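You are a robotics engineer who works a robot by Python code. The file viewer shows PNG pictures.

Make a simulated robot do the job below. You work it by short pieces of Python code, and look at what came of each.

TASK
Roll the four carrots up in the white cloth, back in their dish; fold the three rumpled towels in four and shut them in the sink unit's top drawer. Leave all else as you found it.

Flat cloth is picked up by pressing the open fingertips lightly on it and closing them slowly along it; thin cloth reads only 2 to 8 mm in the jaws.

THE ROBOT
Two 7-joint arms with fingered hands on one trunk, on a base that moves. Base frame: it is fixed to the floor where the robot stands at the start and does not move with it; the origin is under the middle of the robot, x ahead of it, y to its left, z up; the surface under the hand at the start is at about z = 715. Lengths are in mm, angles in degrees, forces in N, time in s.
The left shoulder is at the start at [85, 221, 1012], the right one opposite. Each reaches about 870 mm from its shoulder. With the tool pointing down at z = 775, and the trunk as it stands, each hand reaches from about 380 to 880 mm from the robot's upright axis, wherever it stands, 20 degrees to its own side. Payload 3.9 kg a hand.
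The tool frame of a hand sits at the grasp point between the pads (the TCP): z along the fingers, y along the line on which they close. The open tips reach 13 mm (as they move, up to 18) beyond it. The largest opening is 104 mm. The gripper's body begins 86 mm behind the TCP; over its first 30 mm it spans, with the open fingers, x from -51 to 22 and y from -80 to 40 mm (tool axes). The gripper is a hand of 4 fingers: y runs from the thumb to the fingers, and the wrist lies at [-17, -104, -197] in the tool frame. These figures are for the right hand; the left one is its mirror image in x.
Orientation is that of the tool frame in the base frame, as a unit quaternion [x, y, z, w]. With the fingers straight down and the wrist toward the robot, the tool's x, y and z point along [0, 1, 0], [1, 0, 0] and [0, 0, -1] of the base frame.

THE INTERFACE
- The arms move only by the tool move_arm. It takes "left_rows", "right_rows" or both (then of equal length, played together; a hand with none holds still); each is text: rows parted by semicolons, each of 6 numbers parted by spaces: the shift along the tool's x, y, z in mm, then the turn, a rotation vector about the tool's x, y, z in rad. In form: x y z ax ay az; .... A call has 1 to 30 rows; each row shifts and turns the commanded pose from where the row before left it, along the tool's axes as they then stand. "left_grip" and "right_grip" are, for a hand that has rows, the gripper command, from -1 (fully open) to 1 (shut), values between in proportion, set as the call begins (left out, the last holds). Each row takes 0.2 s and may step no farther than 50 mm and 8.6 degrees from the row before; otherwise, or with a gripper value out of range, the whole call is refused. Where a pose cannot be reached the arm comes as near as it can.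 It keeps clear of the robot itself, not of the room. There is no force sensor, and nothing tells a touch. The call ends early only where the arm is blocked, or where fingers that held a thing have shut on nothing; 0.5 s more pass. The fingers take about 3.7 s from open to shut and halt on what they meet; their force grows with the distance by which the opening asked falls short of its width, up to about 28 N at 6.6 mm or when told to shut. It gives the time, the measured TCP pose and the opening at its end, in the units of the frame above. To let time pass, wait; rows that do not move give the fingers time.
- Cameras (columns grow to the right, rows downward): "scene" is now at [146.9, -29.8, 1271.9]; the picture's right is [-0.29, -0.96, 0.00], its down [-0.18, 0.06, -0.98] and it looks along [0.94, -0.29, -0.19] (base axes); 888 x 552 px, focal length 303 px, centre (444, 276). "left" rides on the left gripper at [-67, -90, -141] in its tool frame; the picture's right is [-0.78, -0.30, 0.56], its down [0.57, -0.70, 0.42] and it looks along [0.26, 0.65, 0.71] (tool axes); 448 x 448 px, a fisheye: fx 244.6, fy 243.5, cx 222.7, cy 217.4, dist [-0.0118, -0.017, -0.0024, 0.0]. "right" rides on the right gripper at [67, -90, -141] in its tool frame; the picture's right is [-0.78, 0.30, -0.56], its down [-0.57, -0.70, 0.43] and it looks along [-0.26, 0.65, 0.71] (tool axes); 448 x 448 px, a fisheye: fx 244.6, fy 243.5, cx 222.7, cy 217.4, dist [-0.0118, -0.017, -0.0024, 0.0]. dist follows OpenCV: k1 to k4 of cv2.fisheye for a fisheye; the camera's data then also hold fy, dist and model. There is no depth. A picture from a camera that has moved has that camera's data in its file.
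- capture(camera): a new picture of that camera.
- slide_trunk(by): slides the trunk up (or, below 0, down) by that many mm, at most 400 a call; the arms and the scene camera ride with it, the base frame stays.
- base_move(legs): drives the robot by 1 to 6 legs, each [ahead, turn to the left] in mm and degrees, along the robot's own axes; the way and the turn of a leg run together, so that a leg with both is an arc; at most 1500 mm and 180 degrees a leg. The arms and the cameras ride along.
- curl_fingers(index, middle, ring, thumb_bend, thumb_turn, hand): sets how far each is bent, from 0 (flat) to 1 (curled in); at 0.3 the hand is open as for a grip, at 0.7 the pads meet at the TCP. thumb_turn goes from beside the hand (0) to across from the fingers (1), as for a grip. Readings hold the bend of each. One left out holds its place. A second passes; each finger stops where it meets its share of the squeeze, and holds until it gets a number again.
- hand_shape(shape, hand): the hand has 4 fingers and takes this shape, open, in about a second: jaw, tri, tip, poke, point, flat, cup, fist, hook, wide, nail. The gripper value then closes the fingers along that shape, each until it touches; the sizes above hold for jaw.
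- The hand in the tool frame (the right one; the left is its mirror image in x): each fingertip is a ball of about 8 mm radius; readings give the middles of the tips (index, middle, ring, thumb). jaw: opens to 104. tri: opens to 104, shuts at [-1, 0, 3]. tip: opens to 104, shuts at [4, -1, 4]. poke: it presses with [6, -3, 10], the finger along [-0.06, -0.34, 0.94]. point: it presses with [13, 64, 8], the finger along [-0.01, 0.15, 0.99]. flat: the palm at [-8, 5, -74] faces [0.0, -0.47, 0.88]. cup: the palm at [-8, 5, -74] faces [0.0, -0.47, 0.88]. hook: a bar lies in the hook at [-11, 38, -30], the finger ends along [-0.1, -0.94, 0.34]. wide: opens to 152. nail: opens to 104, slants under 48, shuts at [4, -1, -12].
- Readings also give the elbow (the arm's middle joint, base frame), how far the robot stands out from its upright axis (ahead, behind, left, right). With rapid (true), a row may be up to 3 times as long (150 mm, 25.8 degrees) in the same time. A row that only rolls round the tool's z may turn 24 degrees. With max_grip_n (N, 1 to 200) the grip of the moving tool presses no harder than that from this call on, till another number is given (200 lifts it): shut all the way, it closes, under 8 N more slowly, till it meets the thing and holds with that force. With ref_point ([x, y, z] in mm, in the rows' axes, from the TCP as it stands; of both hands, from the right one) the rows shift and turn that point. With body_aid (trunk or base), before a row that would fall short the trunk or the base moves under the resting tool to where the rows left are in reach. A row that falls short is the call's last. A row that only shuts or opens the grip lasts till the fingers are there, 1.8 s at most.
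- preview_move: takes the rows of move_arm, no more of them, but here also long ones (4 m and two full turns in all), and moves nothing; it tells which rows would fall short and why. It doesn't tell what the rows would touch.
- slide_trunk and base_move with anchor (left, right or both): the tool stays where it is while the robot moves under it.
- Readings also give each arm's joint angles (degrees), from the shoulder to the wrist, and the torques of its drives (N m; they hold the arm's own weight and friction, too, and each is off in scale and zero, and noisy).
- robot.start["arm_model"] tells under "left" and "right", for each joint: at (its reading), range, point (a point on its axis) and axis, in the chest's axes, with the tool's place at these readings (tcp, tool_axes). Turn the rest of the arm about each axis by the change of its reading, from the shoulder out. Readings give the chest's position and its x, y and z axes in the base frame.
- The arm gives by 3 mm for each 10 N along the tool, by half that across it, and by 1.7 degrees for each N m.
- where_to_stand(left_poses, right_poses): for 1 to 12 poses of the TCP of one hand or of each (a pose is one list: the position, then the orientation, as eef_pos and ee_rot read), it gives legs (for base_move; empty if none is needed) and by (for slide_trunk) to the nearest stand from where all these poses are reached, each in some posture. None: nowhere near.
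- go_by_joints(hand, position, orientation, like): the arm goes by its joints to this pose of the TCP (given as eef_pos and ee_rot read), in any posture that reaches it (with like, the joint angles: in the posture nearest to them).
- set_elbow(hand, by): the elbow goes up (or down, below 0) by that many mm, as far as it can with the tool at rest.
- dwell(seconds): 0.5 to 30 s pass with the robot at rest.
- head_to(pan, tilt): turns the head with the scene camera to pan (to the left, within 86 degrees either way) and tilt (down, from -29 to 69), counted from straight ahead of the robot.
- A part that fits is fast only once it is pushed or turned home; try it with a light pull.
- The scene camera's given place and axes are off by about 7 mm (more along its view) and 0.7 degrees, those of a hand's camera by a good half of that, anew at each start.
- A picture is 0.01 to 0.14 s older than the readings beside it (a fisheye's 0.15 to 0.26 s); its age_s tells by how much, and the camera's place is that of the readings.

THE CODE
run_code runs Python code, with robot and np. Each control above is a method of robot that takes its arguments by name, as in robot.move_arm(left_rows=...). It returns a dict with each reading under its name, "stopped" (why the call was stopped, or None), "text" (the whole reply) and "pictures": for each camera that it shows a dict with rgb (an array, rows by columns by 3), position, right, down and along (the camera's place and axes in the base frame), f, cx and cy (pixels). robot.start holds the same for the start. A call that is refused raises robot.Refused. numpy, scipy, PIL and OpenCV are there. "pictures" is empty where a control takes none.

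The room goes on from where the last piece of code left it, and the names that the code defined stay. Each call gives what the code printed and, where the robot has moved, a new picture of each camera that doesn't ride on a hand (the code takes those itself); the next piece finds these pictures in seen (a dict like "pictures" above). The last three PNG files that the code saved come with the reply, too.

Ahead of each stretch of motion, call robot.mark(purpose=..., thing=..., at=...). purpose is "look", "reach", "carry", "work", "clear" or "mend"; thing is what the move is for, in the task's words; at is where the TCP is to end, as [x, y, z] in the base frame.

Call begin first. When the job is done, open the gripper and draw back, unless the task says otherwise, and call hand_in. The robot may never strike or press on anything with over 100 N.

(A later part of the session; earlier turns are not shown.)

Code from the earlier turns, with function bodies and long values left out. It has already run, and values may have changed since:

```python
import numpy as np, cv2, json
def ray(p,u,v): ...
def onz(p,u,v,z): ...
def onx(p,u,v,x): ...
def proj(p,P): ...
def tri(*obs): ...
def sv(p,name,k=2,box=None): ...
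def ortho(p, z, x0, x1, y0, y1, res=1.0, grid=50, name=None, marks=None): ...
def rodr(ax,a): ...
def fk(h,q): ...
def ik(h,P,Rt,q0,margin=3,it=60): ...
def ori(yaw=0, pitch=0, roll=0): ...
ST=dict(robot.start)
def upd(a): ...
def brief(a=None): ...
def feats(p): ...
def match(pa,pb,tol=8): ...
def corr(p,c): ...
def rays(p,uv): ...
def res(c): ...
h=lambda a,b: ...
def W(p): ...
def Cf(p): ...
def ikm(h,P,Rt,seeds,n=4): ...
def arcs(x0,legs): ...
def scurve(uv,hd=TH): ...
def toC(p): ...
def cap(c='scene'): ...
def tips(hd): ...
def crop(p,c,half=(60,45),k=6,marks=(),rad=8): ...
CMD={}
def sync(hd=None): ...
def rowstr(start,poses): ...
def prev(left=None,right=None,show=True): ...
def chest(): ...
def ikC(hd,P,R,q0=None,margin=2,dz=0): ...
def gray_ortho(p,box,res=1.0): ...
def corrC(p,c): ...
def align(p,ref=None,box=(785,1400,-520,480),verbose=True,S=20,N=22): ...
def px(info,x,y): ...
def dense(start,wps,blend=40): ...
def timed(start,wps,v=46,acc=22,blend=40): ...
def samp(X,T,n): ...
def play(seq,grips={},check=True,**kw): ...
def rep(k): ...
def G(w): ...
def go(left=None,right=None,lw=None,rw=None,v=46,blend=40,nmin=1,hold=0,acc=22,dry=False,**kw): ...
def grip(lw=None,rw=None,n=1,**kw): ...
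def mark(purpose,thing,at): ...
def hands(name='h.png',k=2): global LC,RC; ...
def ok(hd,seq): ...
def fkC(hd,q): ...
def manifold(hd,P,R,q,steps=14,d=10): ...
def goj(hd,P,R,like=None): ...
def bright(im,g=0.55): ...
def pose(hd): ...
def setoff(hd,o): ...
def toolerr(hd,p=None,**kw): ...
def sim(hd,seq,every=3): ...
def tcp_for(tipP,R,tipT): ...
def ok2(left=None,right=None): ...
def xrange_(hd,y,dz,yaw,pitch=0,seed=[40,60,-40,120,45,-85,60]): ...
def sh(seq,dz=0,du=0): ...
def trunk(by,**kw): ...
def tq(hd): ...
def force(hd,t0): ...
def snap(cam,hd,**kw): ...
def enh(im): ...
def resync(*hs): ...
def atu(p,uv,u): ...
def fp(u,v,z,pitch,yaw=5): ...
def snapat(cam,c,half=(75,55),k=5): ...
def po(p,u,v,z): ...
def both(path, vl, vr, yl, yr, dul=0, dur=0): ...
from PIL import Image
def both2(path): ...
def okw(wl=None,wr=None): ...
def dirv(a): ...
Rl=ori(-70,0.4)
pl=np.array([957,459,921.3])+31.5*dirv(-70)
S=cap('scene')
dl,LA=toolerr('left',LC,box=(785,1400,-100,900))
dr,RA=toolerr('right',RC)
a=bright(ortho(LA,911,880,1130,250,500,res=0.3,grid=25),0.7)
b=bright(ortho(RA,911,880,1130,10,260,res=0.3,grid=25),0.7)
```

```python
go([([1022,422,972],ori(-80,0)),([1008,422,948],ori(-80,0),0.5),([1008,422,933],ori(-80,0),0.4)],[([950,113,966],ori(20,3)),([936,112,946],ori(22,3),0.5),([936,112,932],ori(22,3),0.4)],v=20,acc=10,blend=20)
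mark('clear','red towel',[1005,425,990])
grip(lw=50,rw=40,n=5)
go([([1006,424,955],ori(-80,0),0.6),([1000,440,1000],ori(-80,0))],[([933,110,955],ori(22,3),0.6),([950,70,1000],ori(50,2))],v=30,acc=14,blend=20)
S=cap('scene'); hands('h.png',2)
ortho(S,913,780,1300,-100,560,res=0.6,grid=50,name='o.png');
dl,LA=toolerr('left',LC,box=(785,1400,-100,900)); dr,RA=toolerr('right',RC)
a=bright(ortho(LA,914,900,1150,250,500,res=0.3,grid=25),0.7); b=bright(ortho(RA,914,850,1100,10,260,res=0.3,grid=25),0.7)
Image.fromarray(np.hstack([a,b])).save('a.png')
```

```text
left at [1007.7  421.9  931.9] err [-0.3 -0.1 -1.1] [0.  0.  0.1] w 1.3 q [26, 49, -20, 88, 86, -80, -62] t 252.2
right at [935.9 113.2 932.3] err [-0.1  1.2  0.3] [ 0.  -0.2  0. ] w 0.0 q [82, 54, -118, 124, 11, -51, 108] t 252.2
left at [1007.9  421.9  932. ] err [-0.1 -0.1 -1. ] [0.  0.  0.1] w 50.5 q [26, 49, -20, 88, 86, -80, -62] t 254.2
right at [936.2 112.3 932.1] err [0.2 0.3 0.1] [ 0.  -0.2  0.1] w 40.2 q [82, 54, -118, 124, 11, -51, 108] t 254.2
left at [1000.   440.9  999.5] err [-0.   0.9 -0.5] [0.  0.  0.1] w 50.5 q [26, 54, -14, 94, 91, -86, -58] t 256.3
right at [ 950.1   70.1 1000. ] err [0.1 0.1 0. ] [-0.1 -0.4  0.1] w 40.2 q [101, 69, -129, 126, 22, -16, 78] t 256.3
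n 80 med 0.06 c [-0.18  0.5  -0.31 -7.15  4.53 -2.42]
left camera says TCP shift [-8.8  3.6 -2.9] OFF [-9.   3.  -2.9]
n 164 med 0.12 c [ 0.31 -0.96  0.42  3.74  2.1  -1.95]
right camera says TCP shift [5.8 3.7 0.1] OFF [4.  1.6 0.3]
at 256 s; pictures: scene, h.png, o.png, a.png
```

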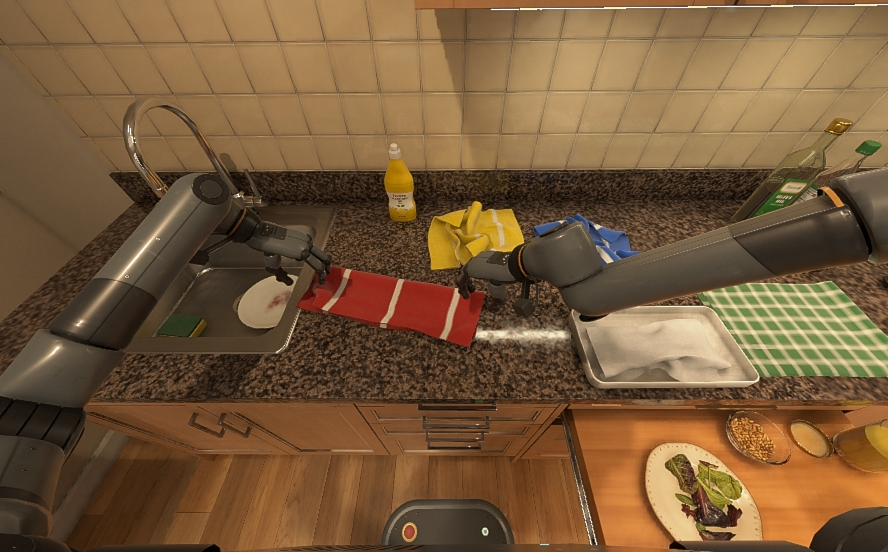

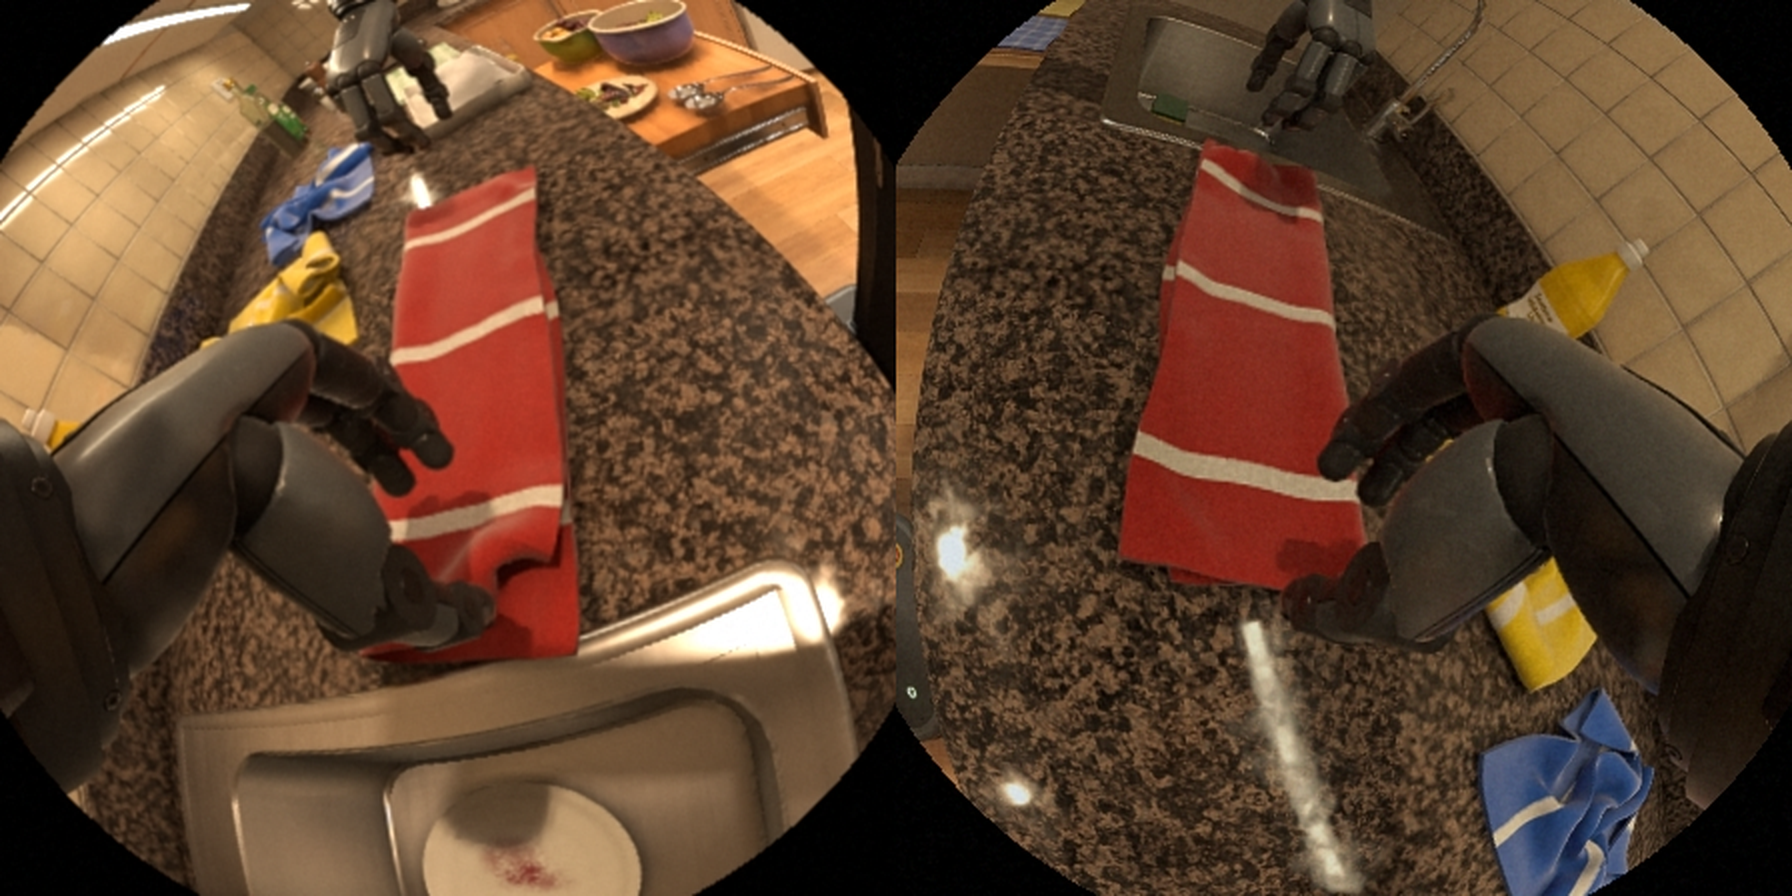

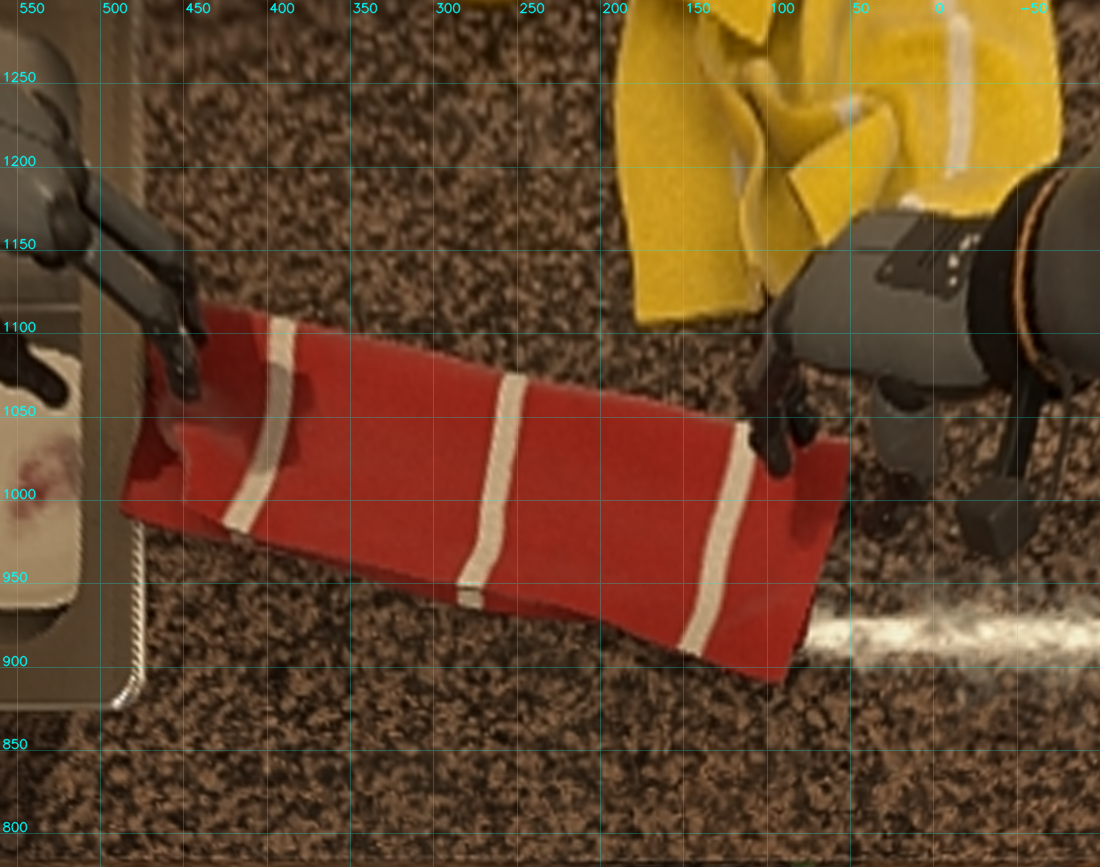

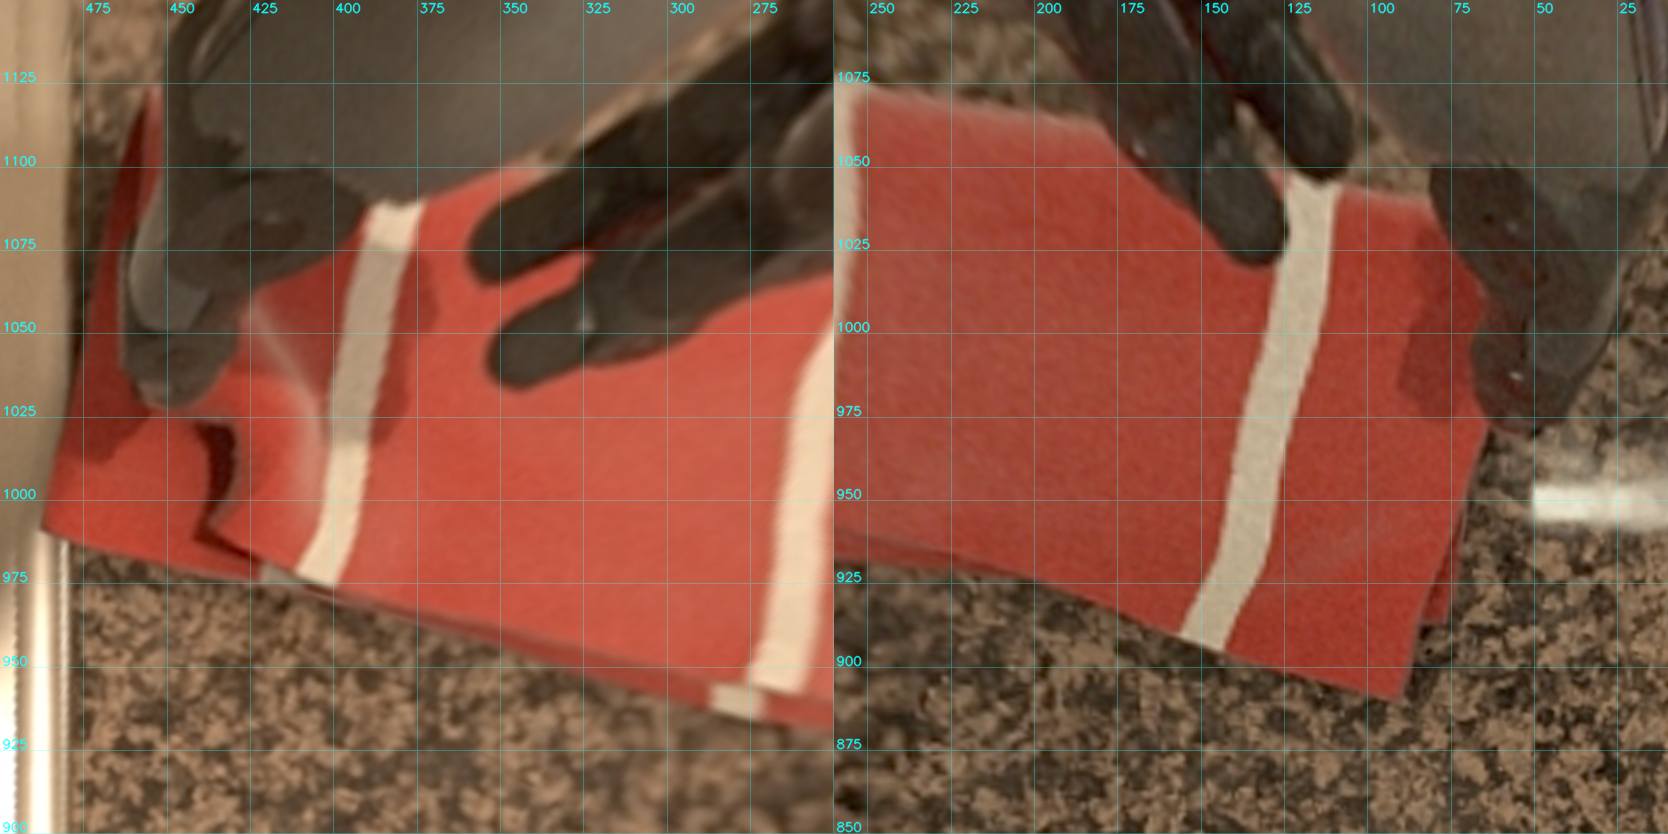

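```python
a=bright(crop(LA,[1010,440,920],half=(40,40),k=10)[0],0.6); b=bright(crop(RA,[1010,440,920],half=(25,25),k=16)[0],0.6); c=enh(crop(S,[1010,440,920],half=(25,25),k=16)[0])
Image.fromarray(np.hstack([a,b,c])).resize((1920,640),Image.LANCZOS).save('b.png')
```

```text
at 256 s; pictures: b.png
```

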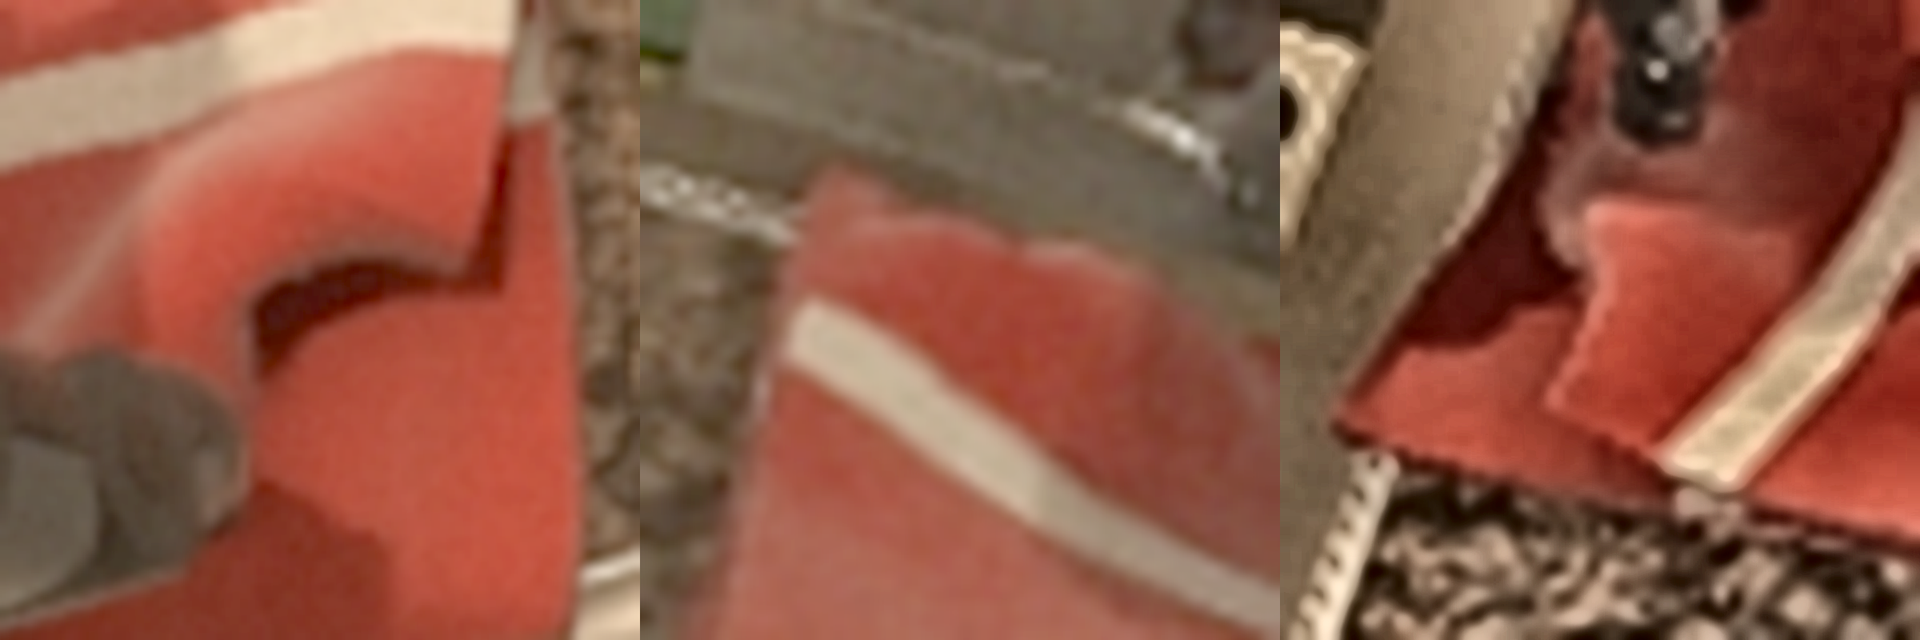

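```python
mark('mend','red towel',[1008,428,928])
Rl=ori(-88,-2); pl=np.array([1007,428,928.])
go([(pl+[0,2,22],Rl),(pl,Rl,0.25)],v=30,acc=14,blend=15,lw=46)
hands('h0.png',2)
play({'left':[(pl+[0,-min(10,1.3*(i+1)),0],Rl) for i in range(10)]},{'left':G(0)},check=False,max_grip_n=7)
pl=CMD['left'][0]
go([(pl+[0,-10,45],Rl)],v=12,acc=7,lw=0,max_grip_n=200)
hands('h.png',2)
```

```text
left at [1006.5  428.   928.3] err [-0.5 -0.   0.3] [-0.3  0.   0.1] w 45.8 q [29, 48, -21, 84, 87, -85, -70] t 258.2
left at [1006.5  418.1  928.6] err [-0.5  0.1  0.6] [-0.2  0.   0.1] w 0.0 q [29, 48, -22, 85, 87, -84, -68] t 260.7
left at [1006.4  408.5  973.3] err [-0.6  0.5  0.3] [-0.2  0.   0.2] w 0.0 q [30, 49, -20, 90, 88, -88, -63] t 262.2
at 262 s; pictures: scene, h0.png, h.png
```

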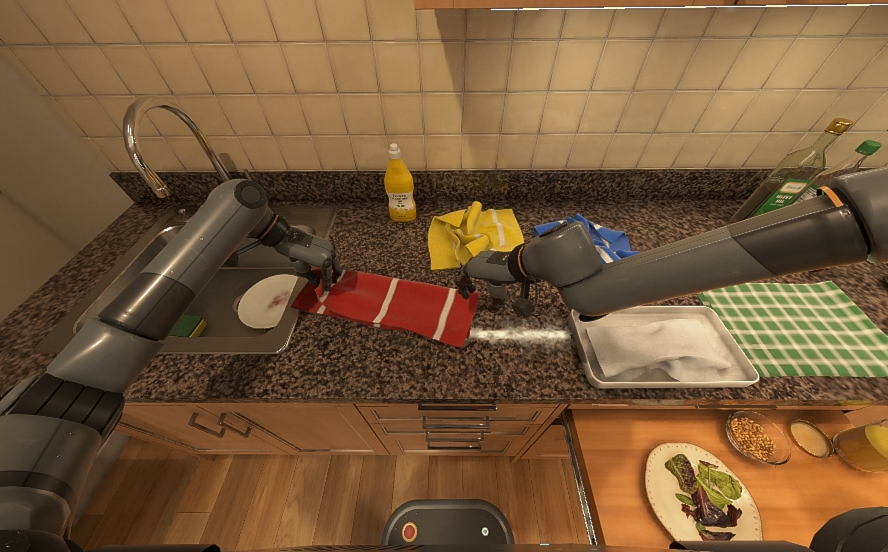

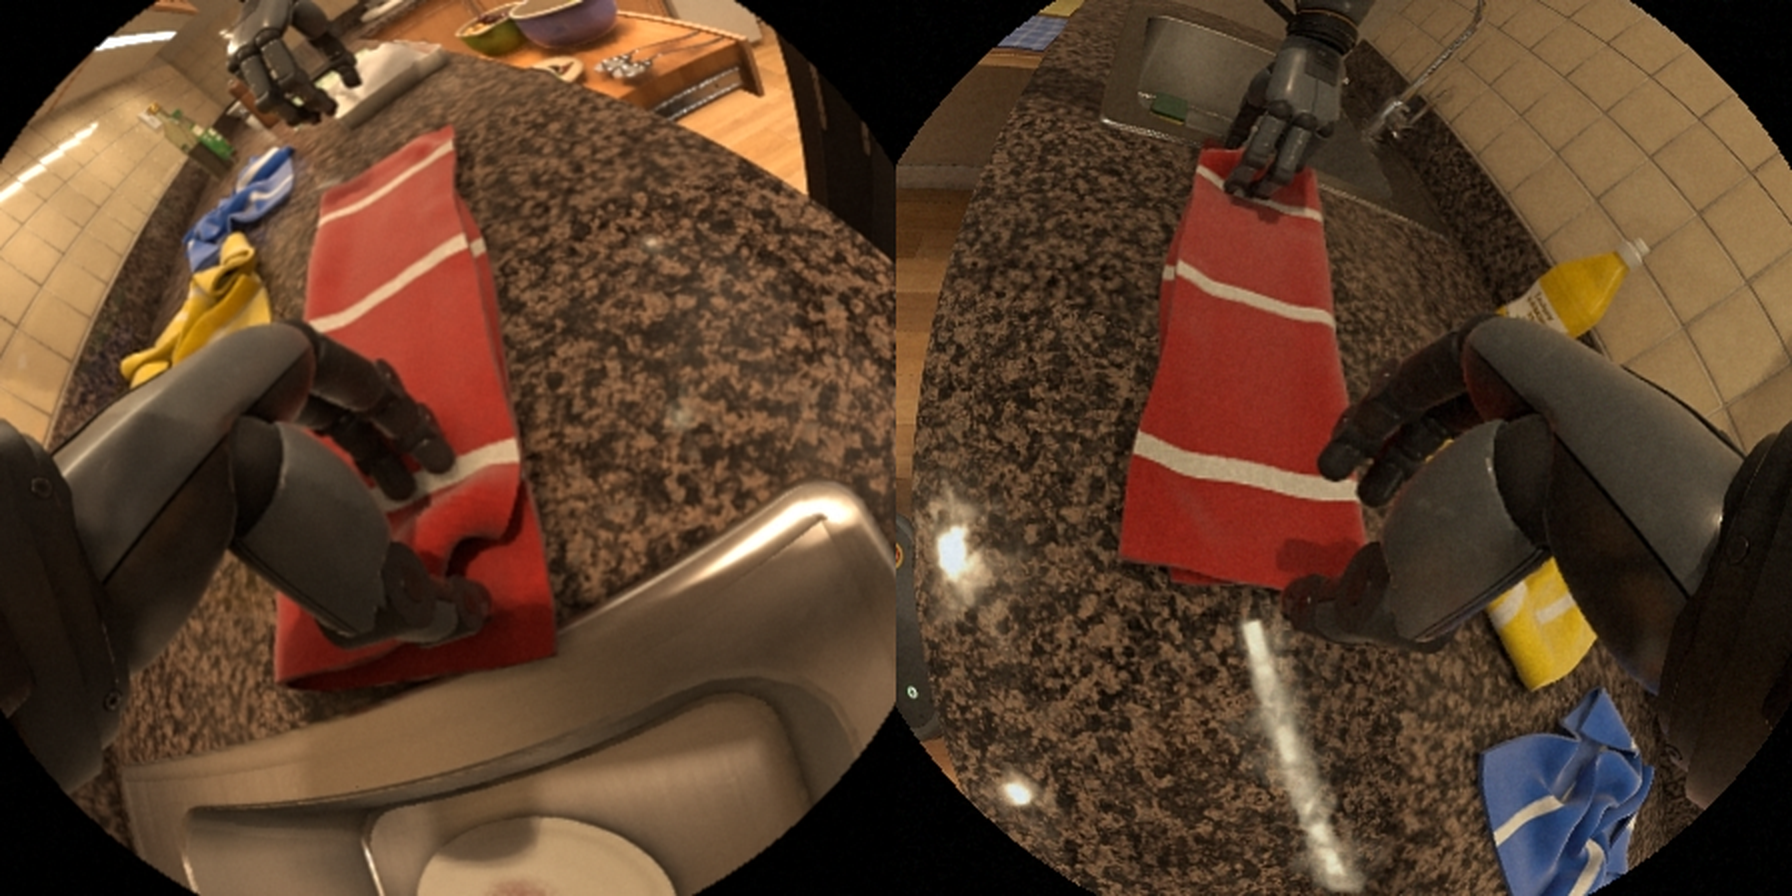

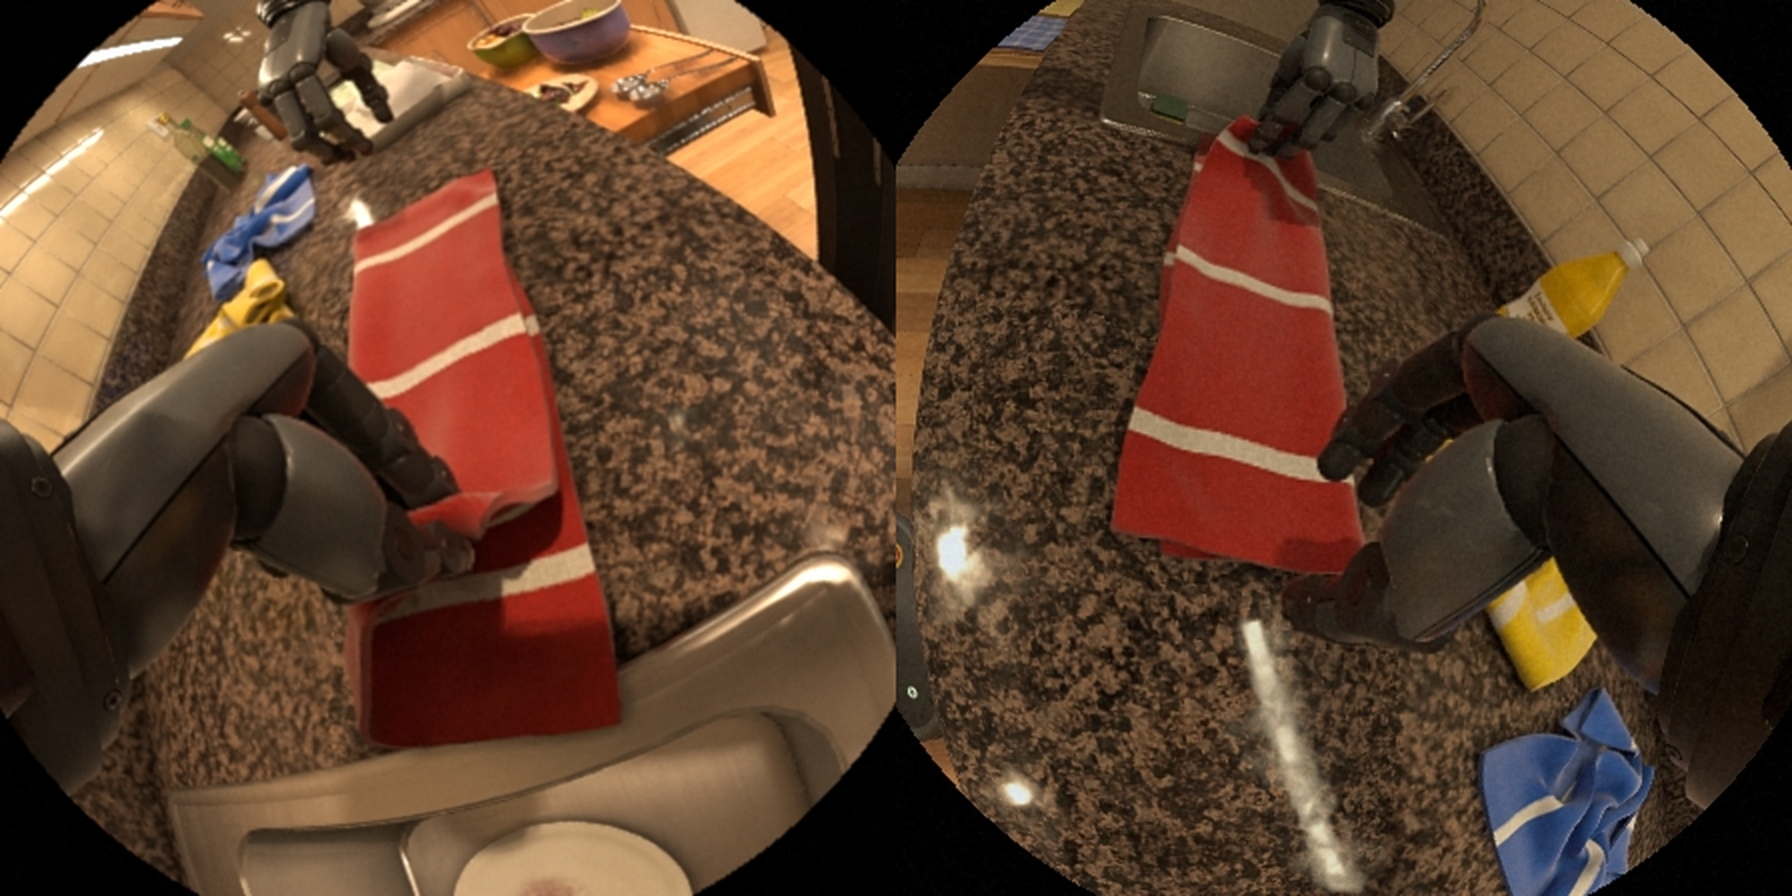

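```python
p=CMD['left'][0]
play({'left':[(p+[0,2*i,1.2*i],Rl) for i in range(1,7)]},{'left':G(56)},check=False)
go([(p+[-5,30,45],Rl)],v=24,acc=12)
S=cap('scene'); hands('h.png',2)
ortho(S,913,780,1300,-100,560,res=0.6,grid=50,name='o.png');
```

```text
left at [1006.5  420.4  980. ] err [-0.5  0.4 -0.2] [-0.2  0.2  0.2] w 56.0 q [31, 51, -20, 90, 90, -88, -64] t 263.7
left at [1001.9  438.7 1017.7] err [-0.1  0.7 -0.3] [-0.2  0.1 -0.3] w 56.0 q [32, 54, -16, 91, 93, -92, -63] t 264.9
at 265 s; pictures: scene, h.png, o.png
```

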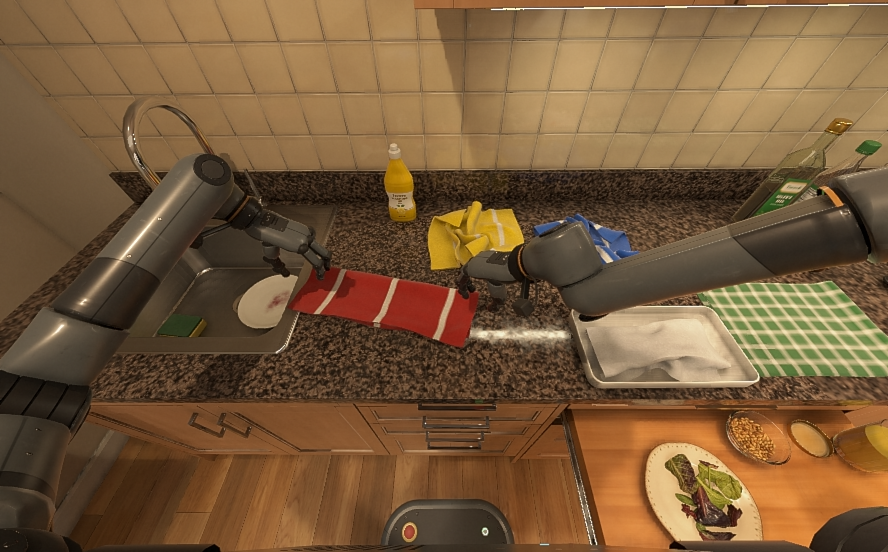

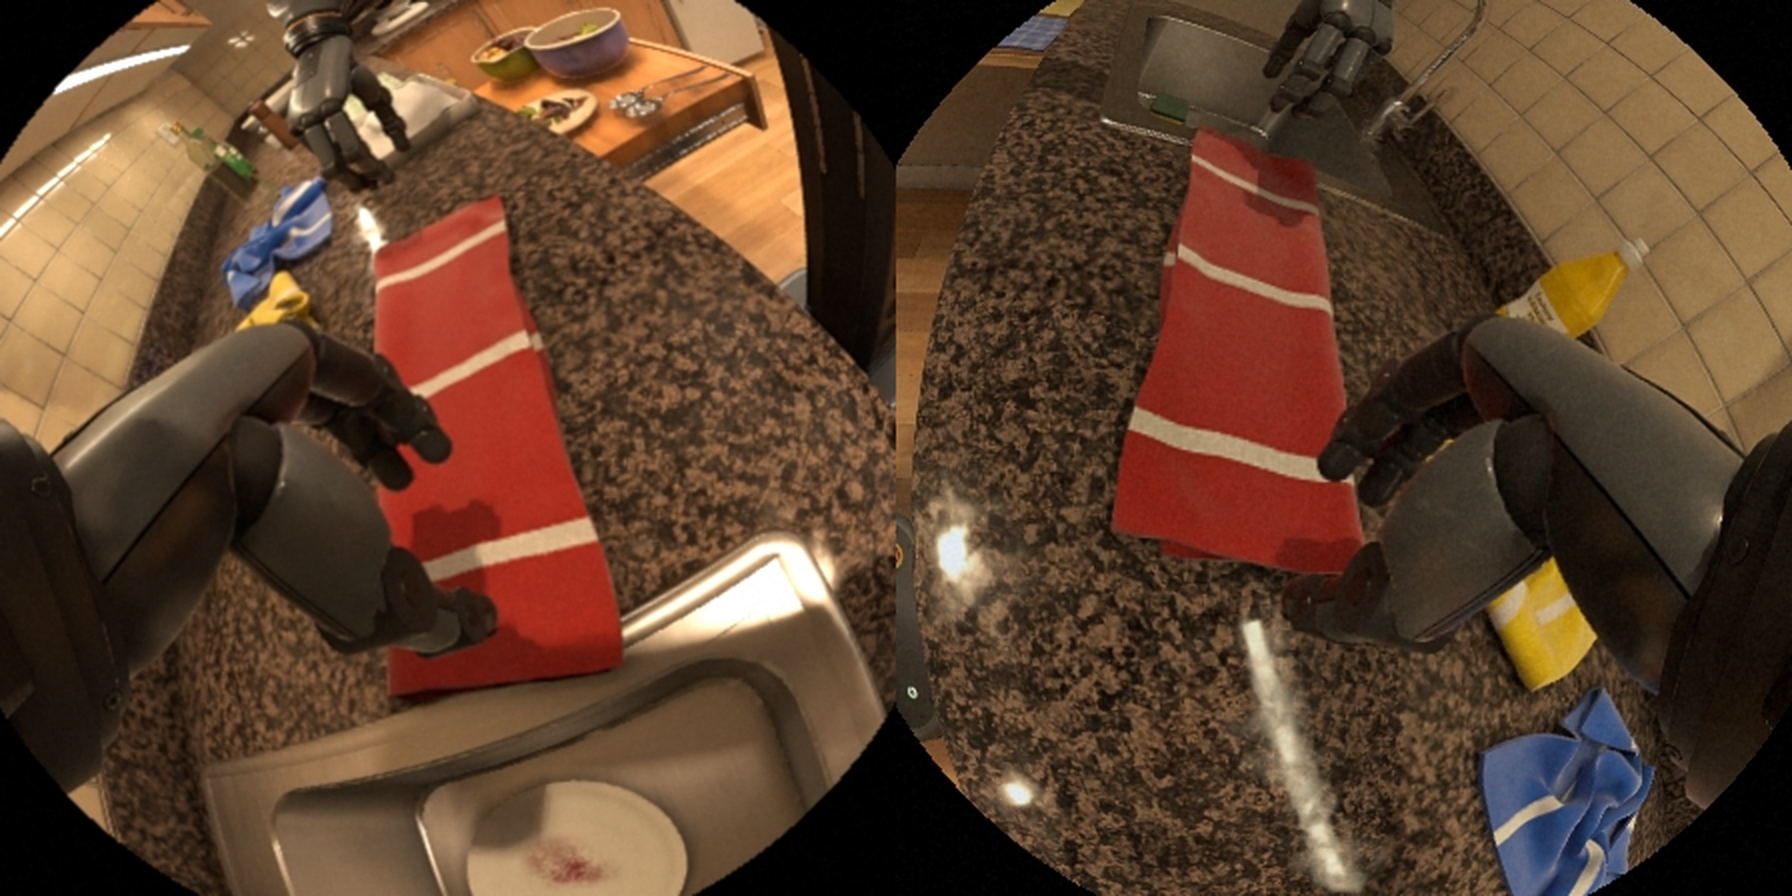

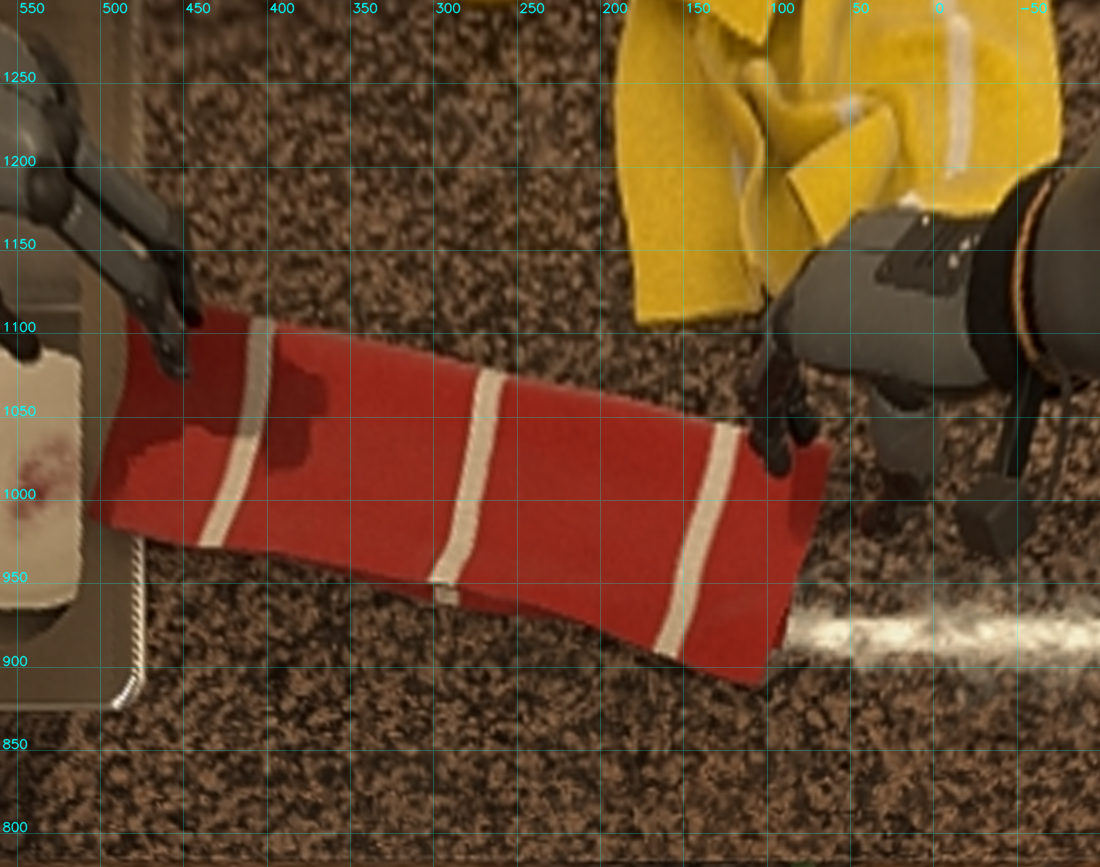

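```python
Rl=ori(-101.5,0.5); pl=np.array([1003,288.5,924.3])
seq=[(pl+[0,5,40],Rl),(pl,Rl),(pl+[0,0,120],Rl),(np.array([930,250,1150.]),ori(-95,0)),(np.array([868,215,1135.]),ori(-90,10)),(np.array([868,290,1075.]),ori(-90,20)),(np.array([868,420,975.]),ori(-90,28)),(np.array([868,445,945.]),ori(-90,28))]
print(ok2(seq)); sim('left',seq,1)
print(ST['trunk travel left (down, up)'])
```

```text
OK
left [1003.  294.  964.] [ 38  40 -29  89  88 -88 -65] 0.0 elb [ 720.  516. 1137.]
left [1003.  288.  924.] [ 36  38 -32  86  85 -85 -69] 0.0 elb [ 718.  506. 1126.]
left [1003.  288. 1044.] [ 42  42 -25  94  92 -94 -58] 0.0 elb [ 734.  521. 1160.]
left [ 930.  250. 1150.] [ 42  47 -18 117  97 -95 -32] 0.1 elb [ 726.  543. 1177.]
left [ 868.  215. 1135.] [ 28  48 -13 133  95 -84 -24] 0.3 elb [ 672.  559. 1137.]
left [ 868.  290. 1075.] [  8  48   0 128 104 -82 -47] 0.1 elb [ 585.  576. 1108.]
left [868. 420. 975.] [ -2  47   8 103 113 -92 -76] 0.5 elb [ 542.  575. 1098.]
left [868. 445. 945.] [ -1  46   7  96 112 -95 -83] 0.0 elb [ 546.  573. 1096.]
[-747.0, 193.0]
at 265 s; pictures: scene
```

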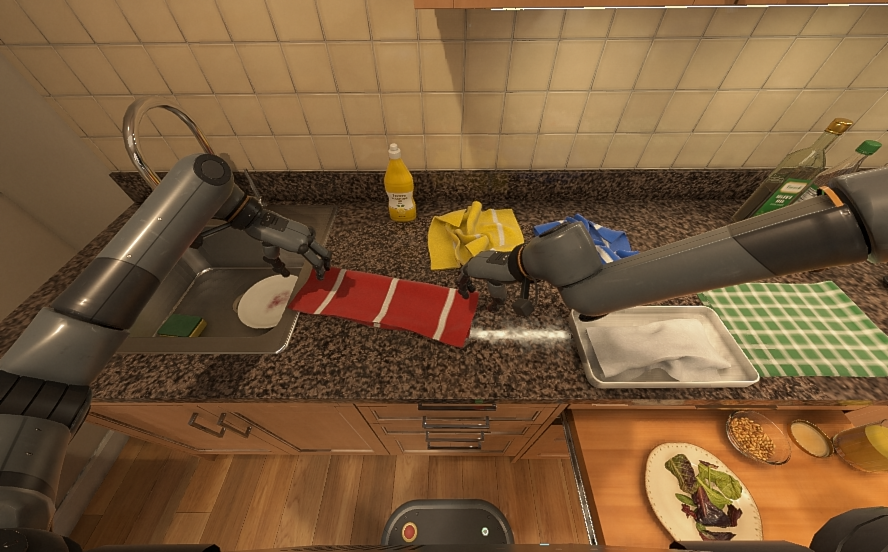

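```python
mark('reach','red towel',pl)
go([(pl+[0,12,50],Rl),(pl+[0,0,20],Rl,0.5),(pl,Rl,0.2)],v=40,acc=18,blend=25,lw=70)
hands('h.png',2); print(tips('left').round(1))
```

```text
left at [1002.3  288.7  926.6] err [-0.7  0.2  2.3] [ 0.  -0.2  0.1] w 67.8 q [36, 38, -31, 86, 85, -85, -68] t 267.3
[[ 983.3  249.1  922.5]
 [1004.3  245.1  923.5]
 [1033.7  290.   981.1]
 [1010.8  331.9  923.1]]
at 267 s; pictures: scene, h.png
```

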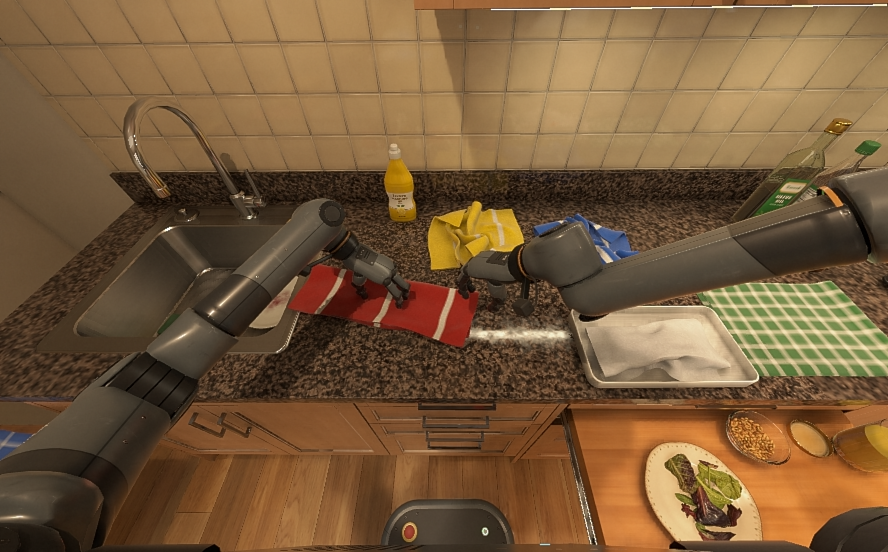

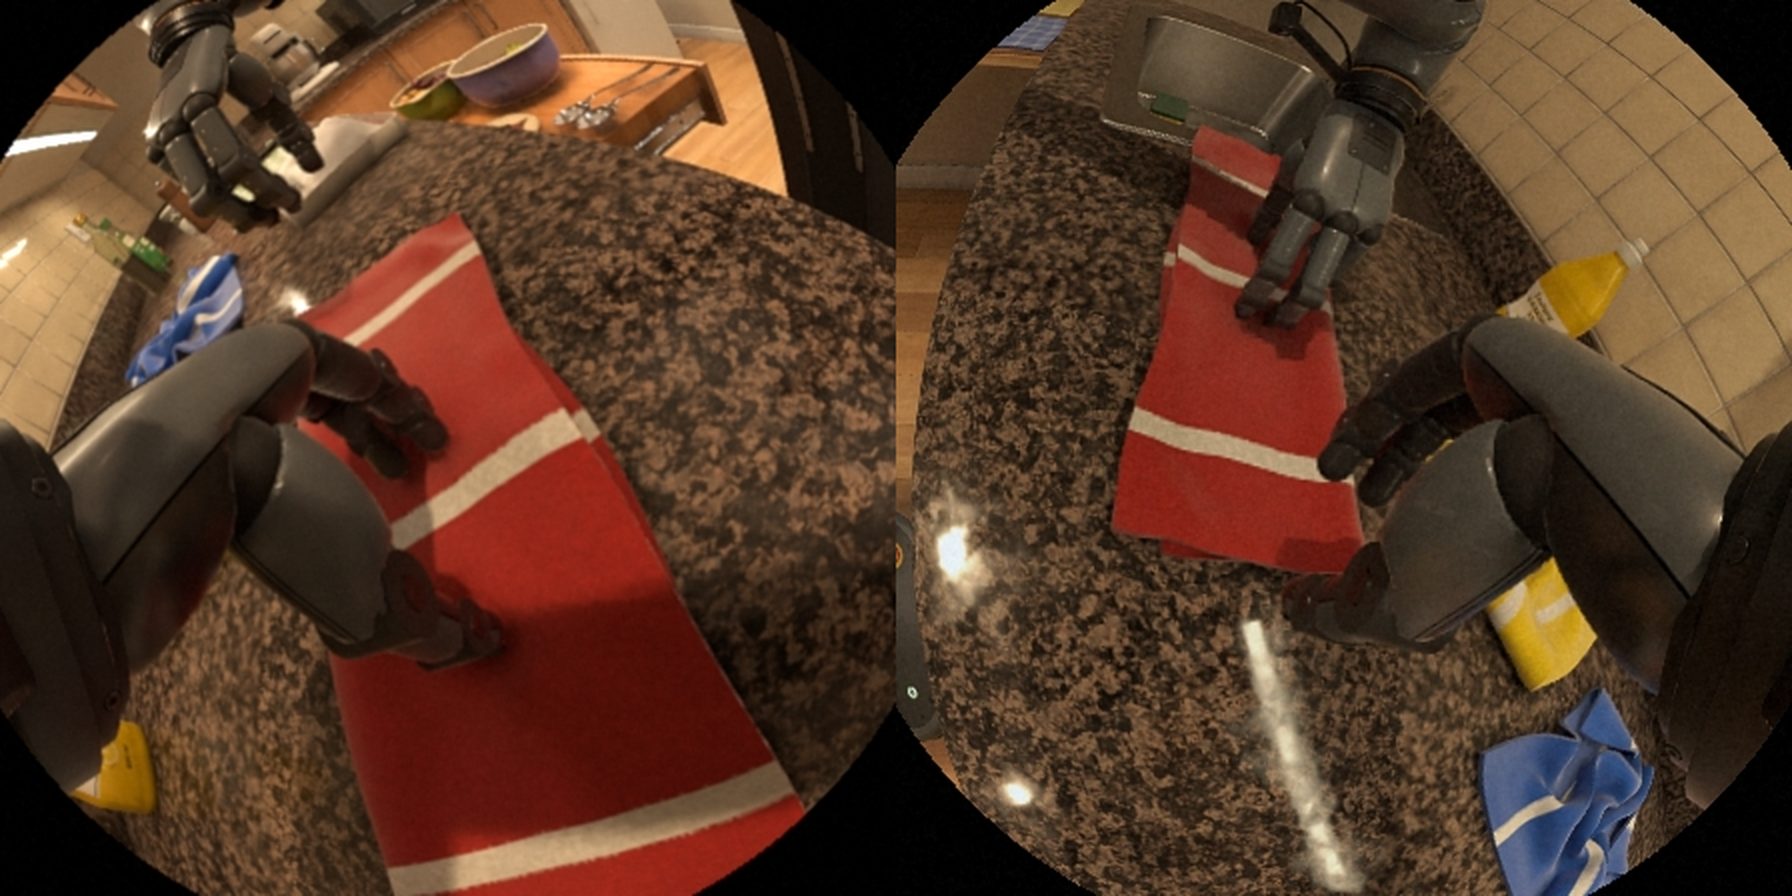

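```python
mark('work','red towel',[1003,288,1000])
pl[2]=923.2
play({'left':[(pl,Rl)]*15},{'left':G(0)},check=False,max_grip_n=7)
hands('h0.png',2)
if ST['left_grip_width']<22:
    go([(pl+[0,0,60],Rl)],v=14,acc=7,lw=0,max_grip_n=200)
hands('h.png',2)
```

```text
left at [1002.4  286.8  927.2] err [-0.6 -1.7  4. ] [-0.1 -0.4 -0. ] w 6.9 q [36, 38, -31, 86, 85, -85, -68] t 270.7
left at [1001.9  289.1  982.5] err [-1.1  0.6 -0.7] [0.  0.  0.2] w 0.0 q [38, 40, -28, 92, 88, -89, -63] t 272.8
at 273 s; pictures: scene, h0.png, h.png
```

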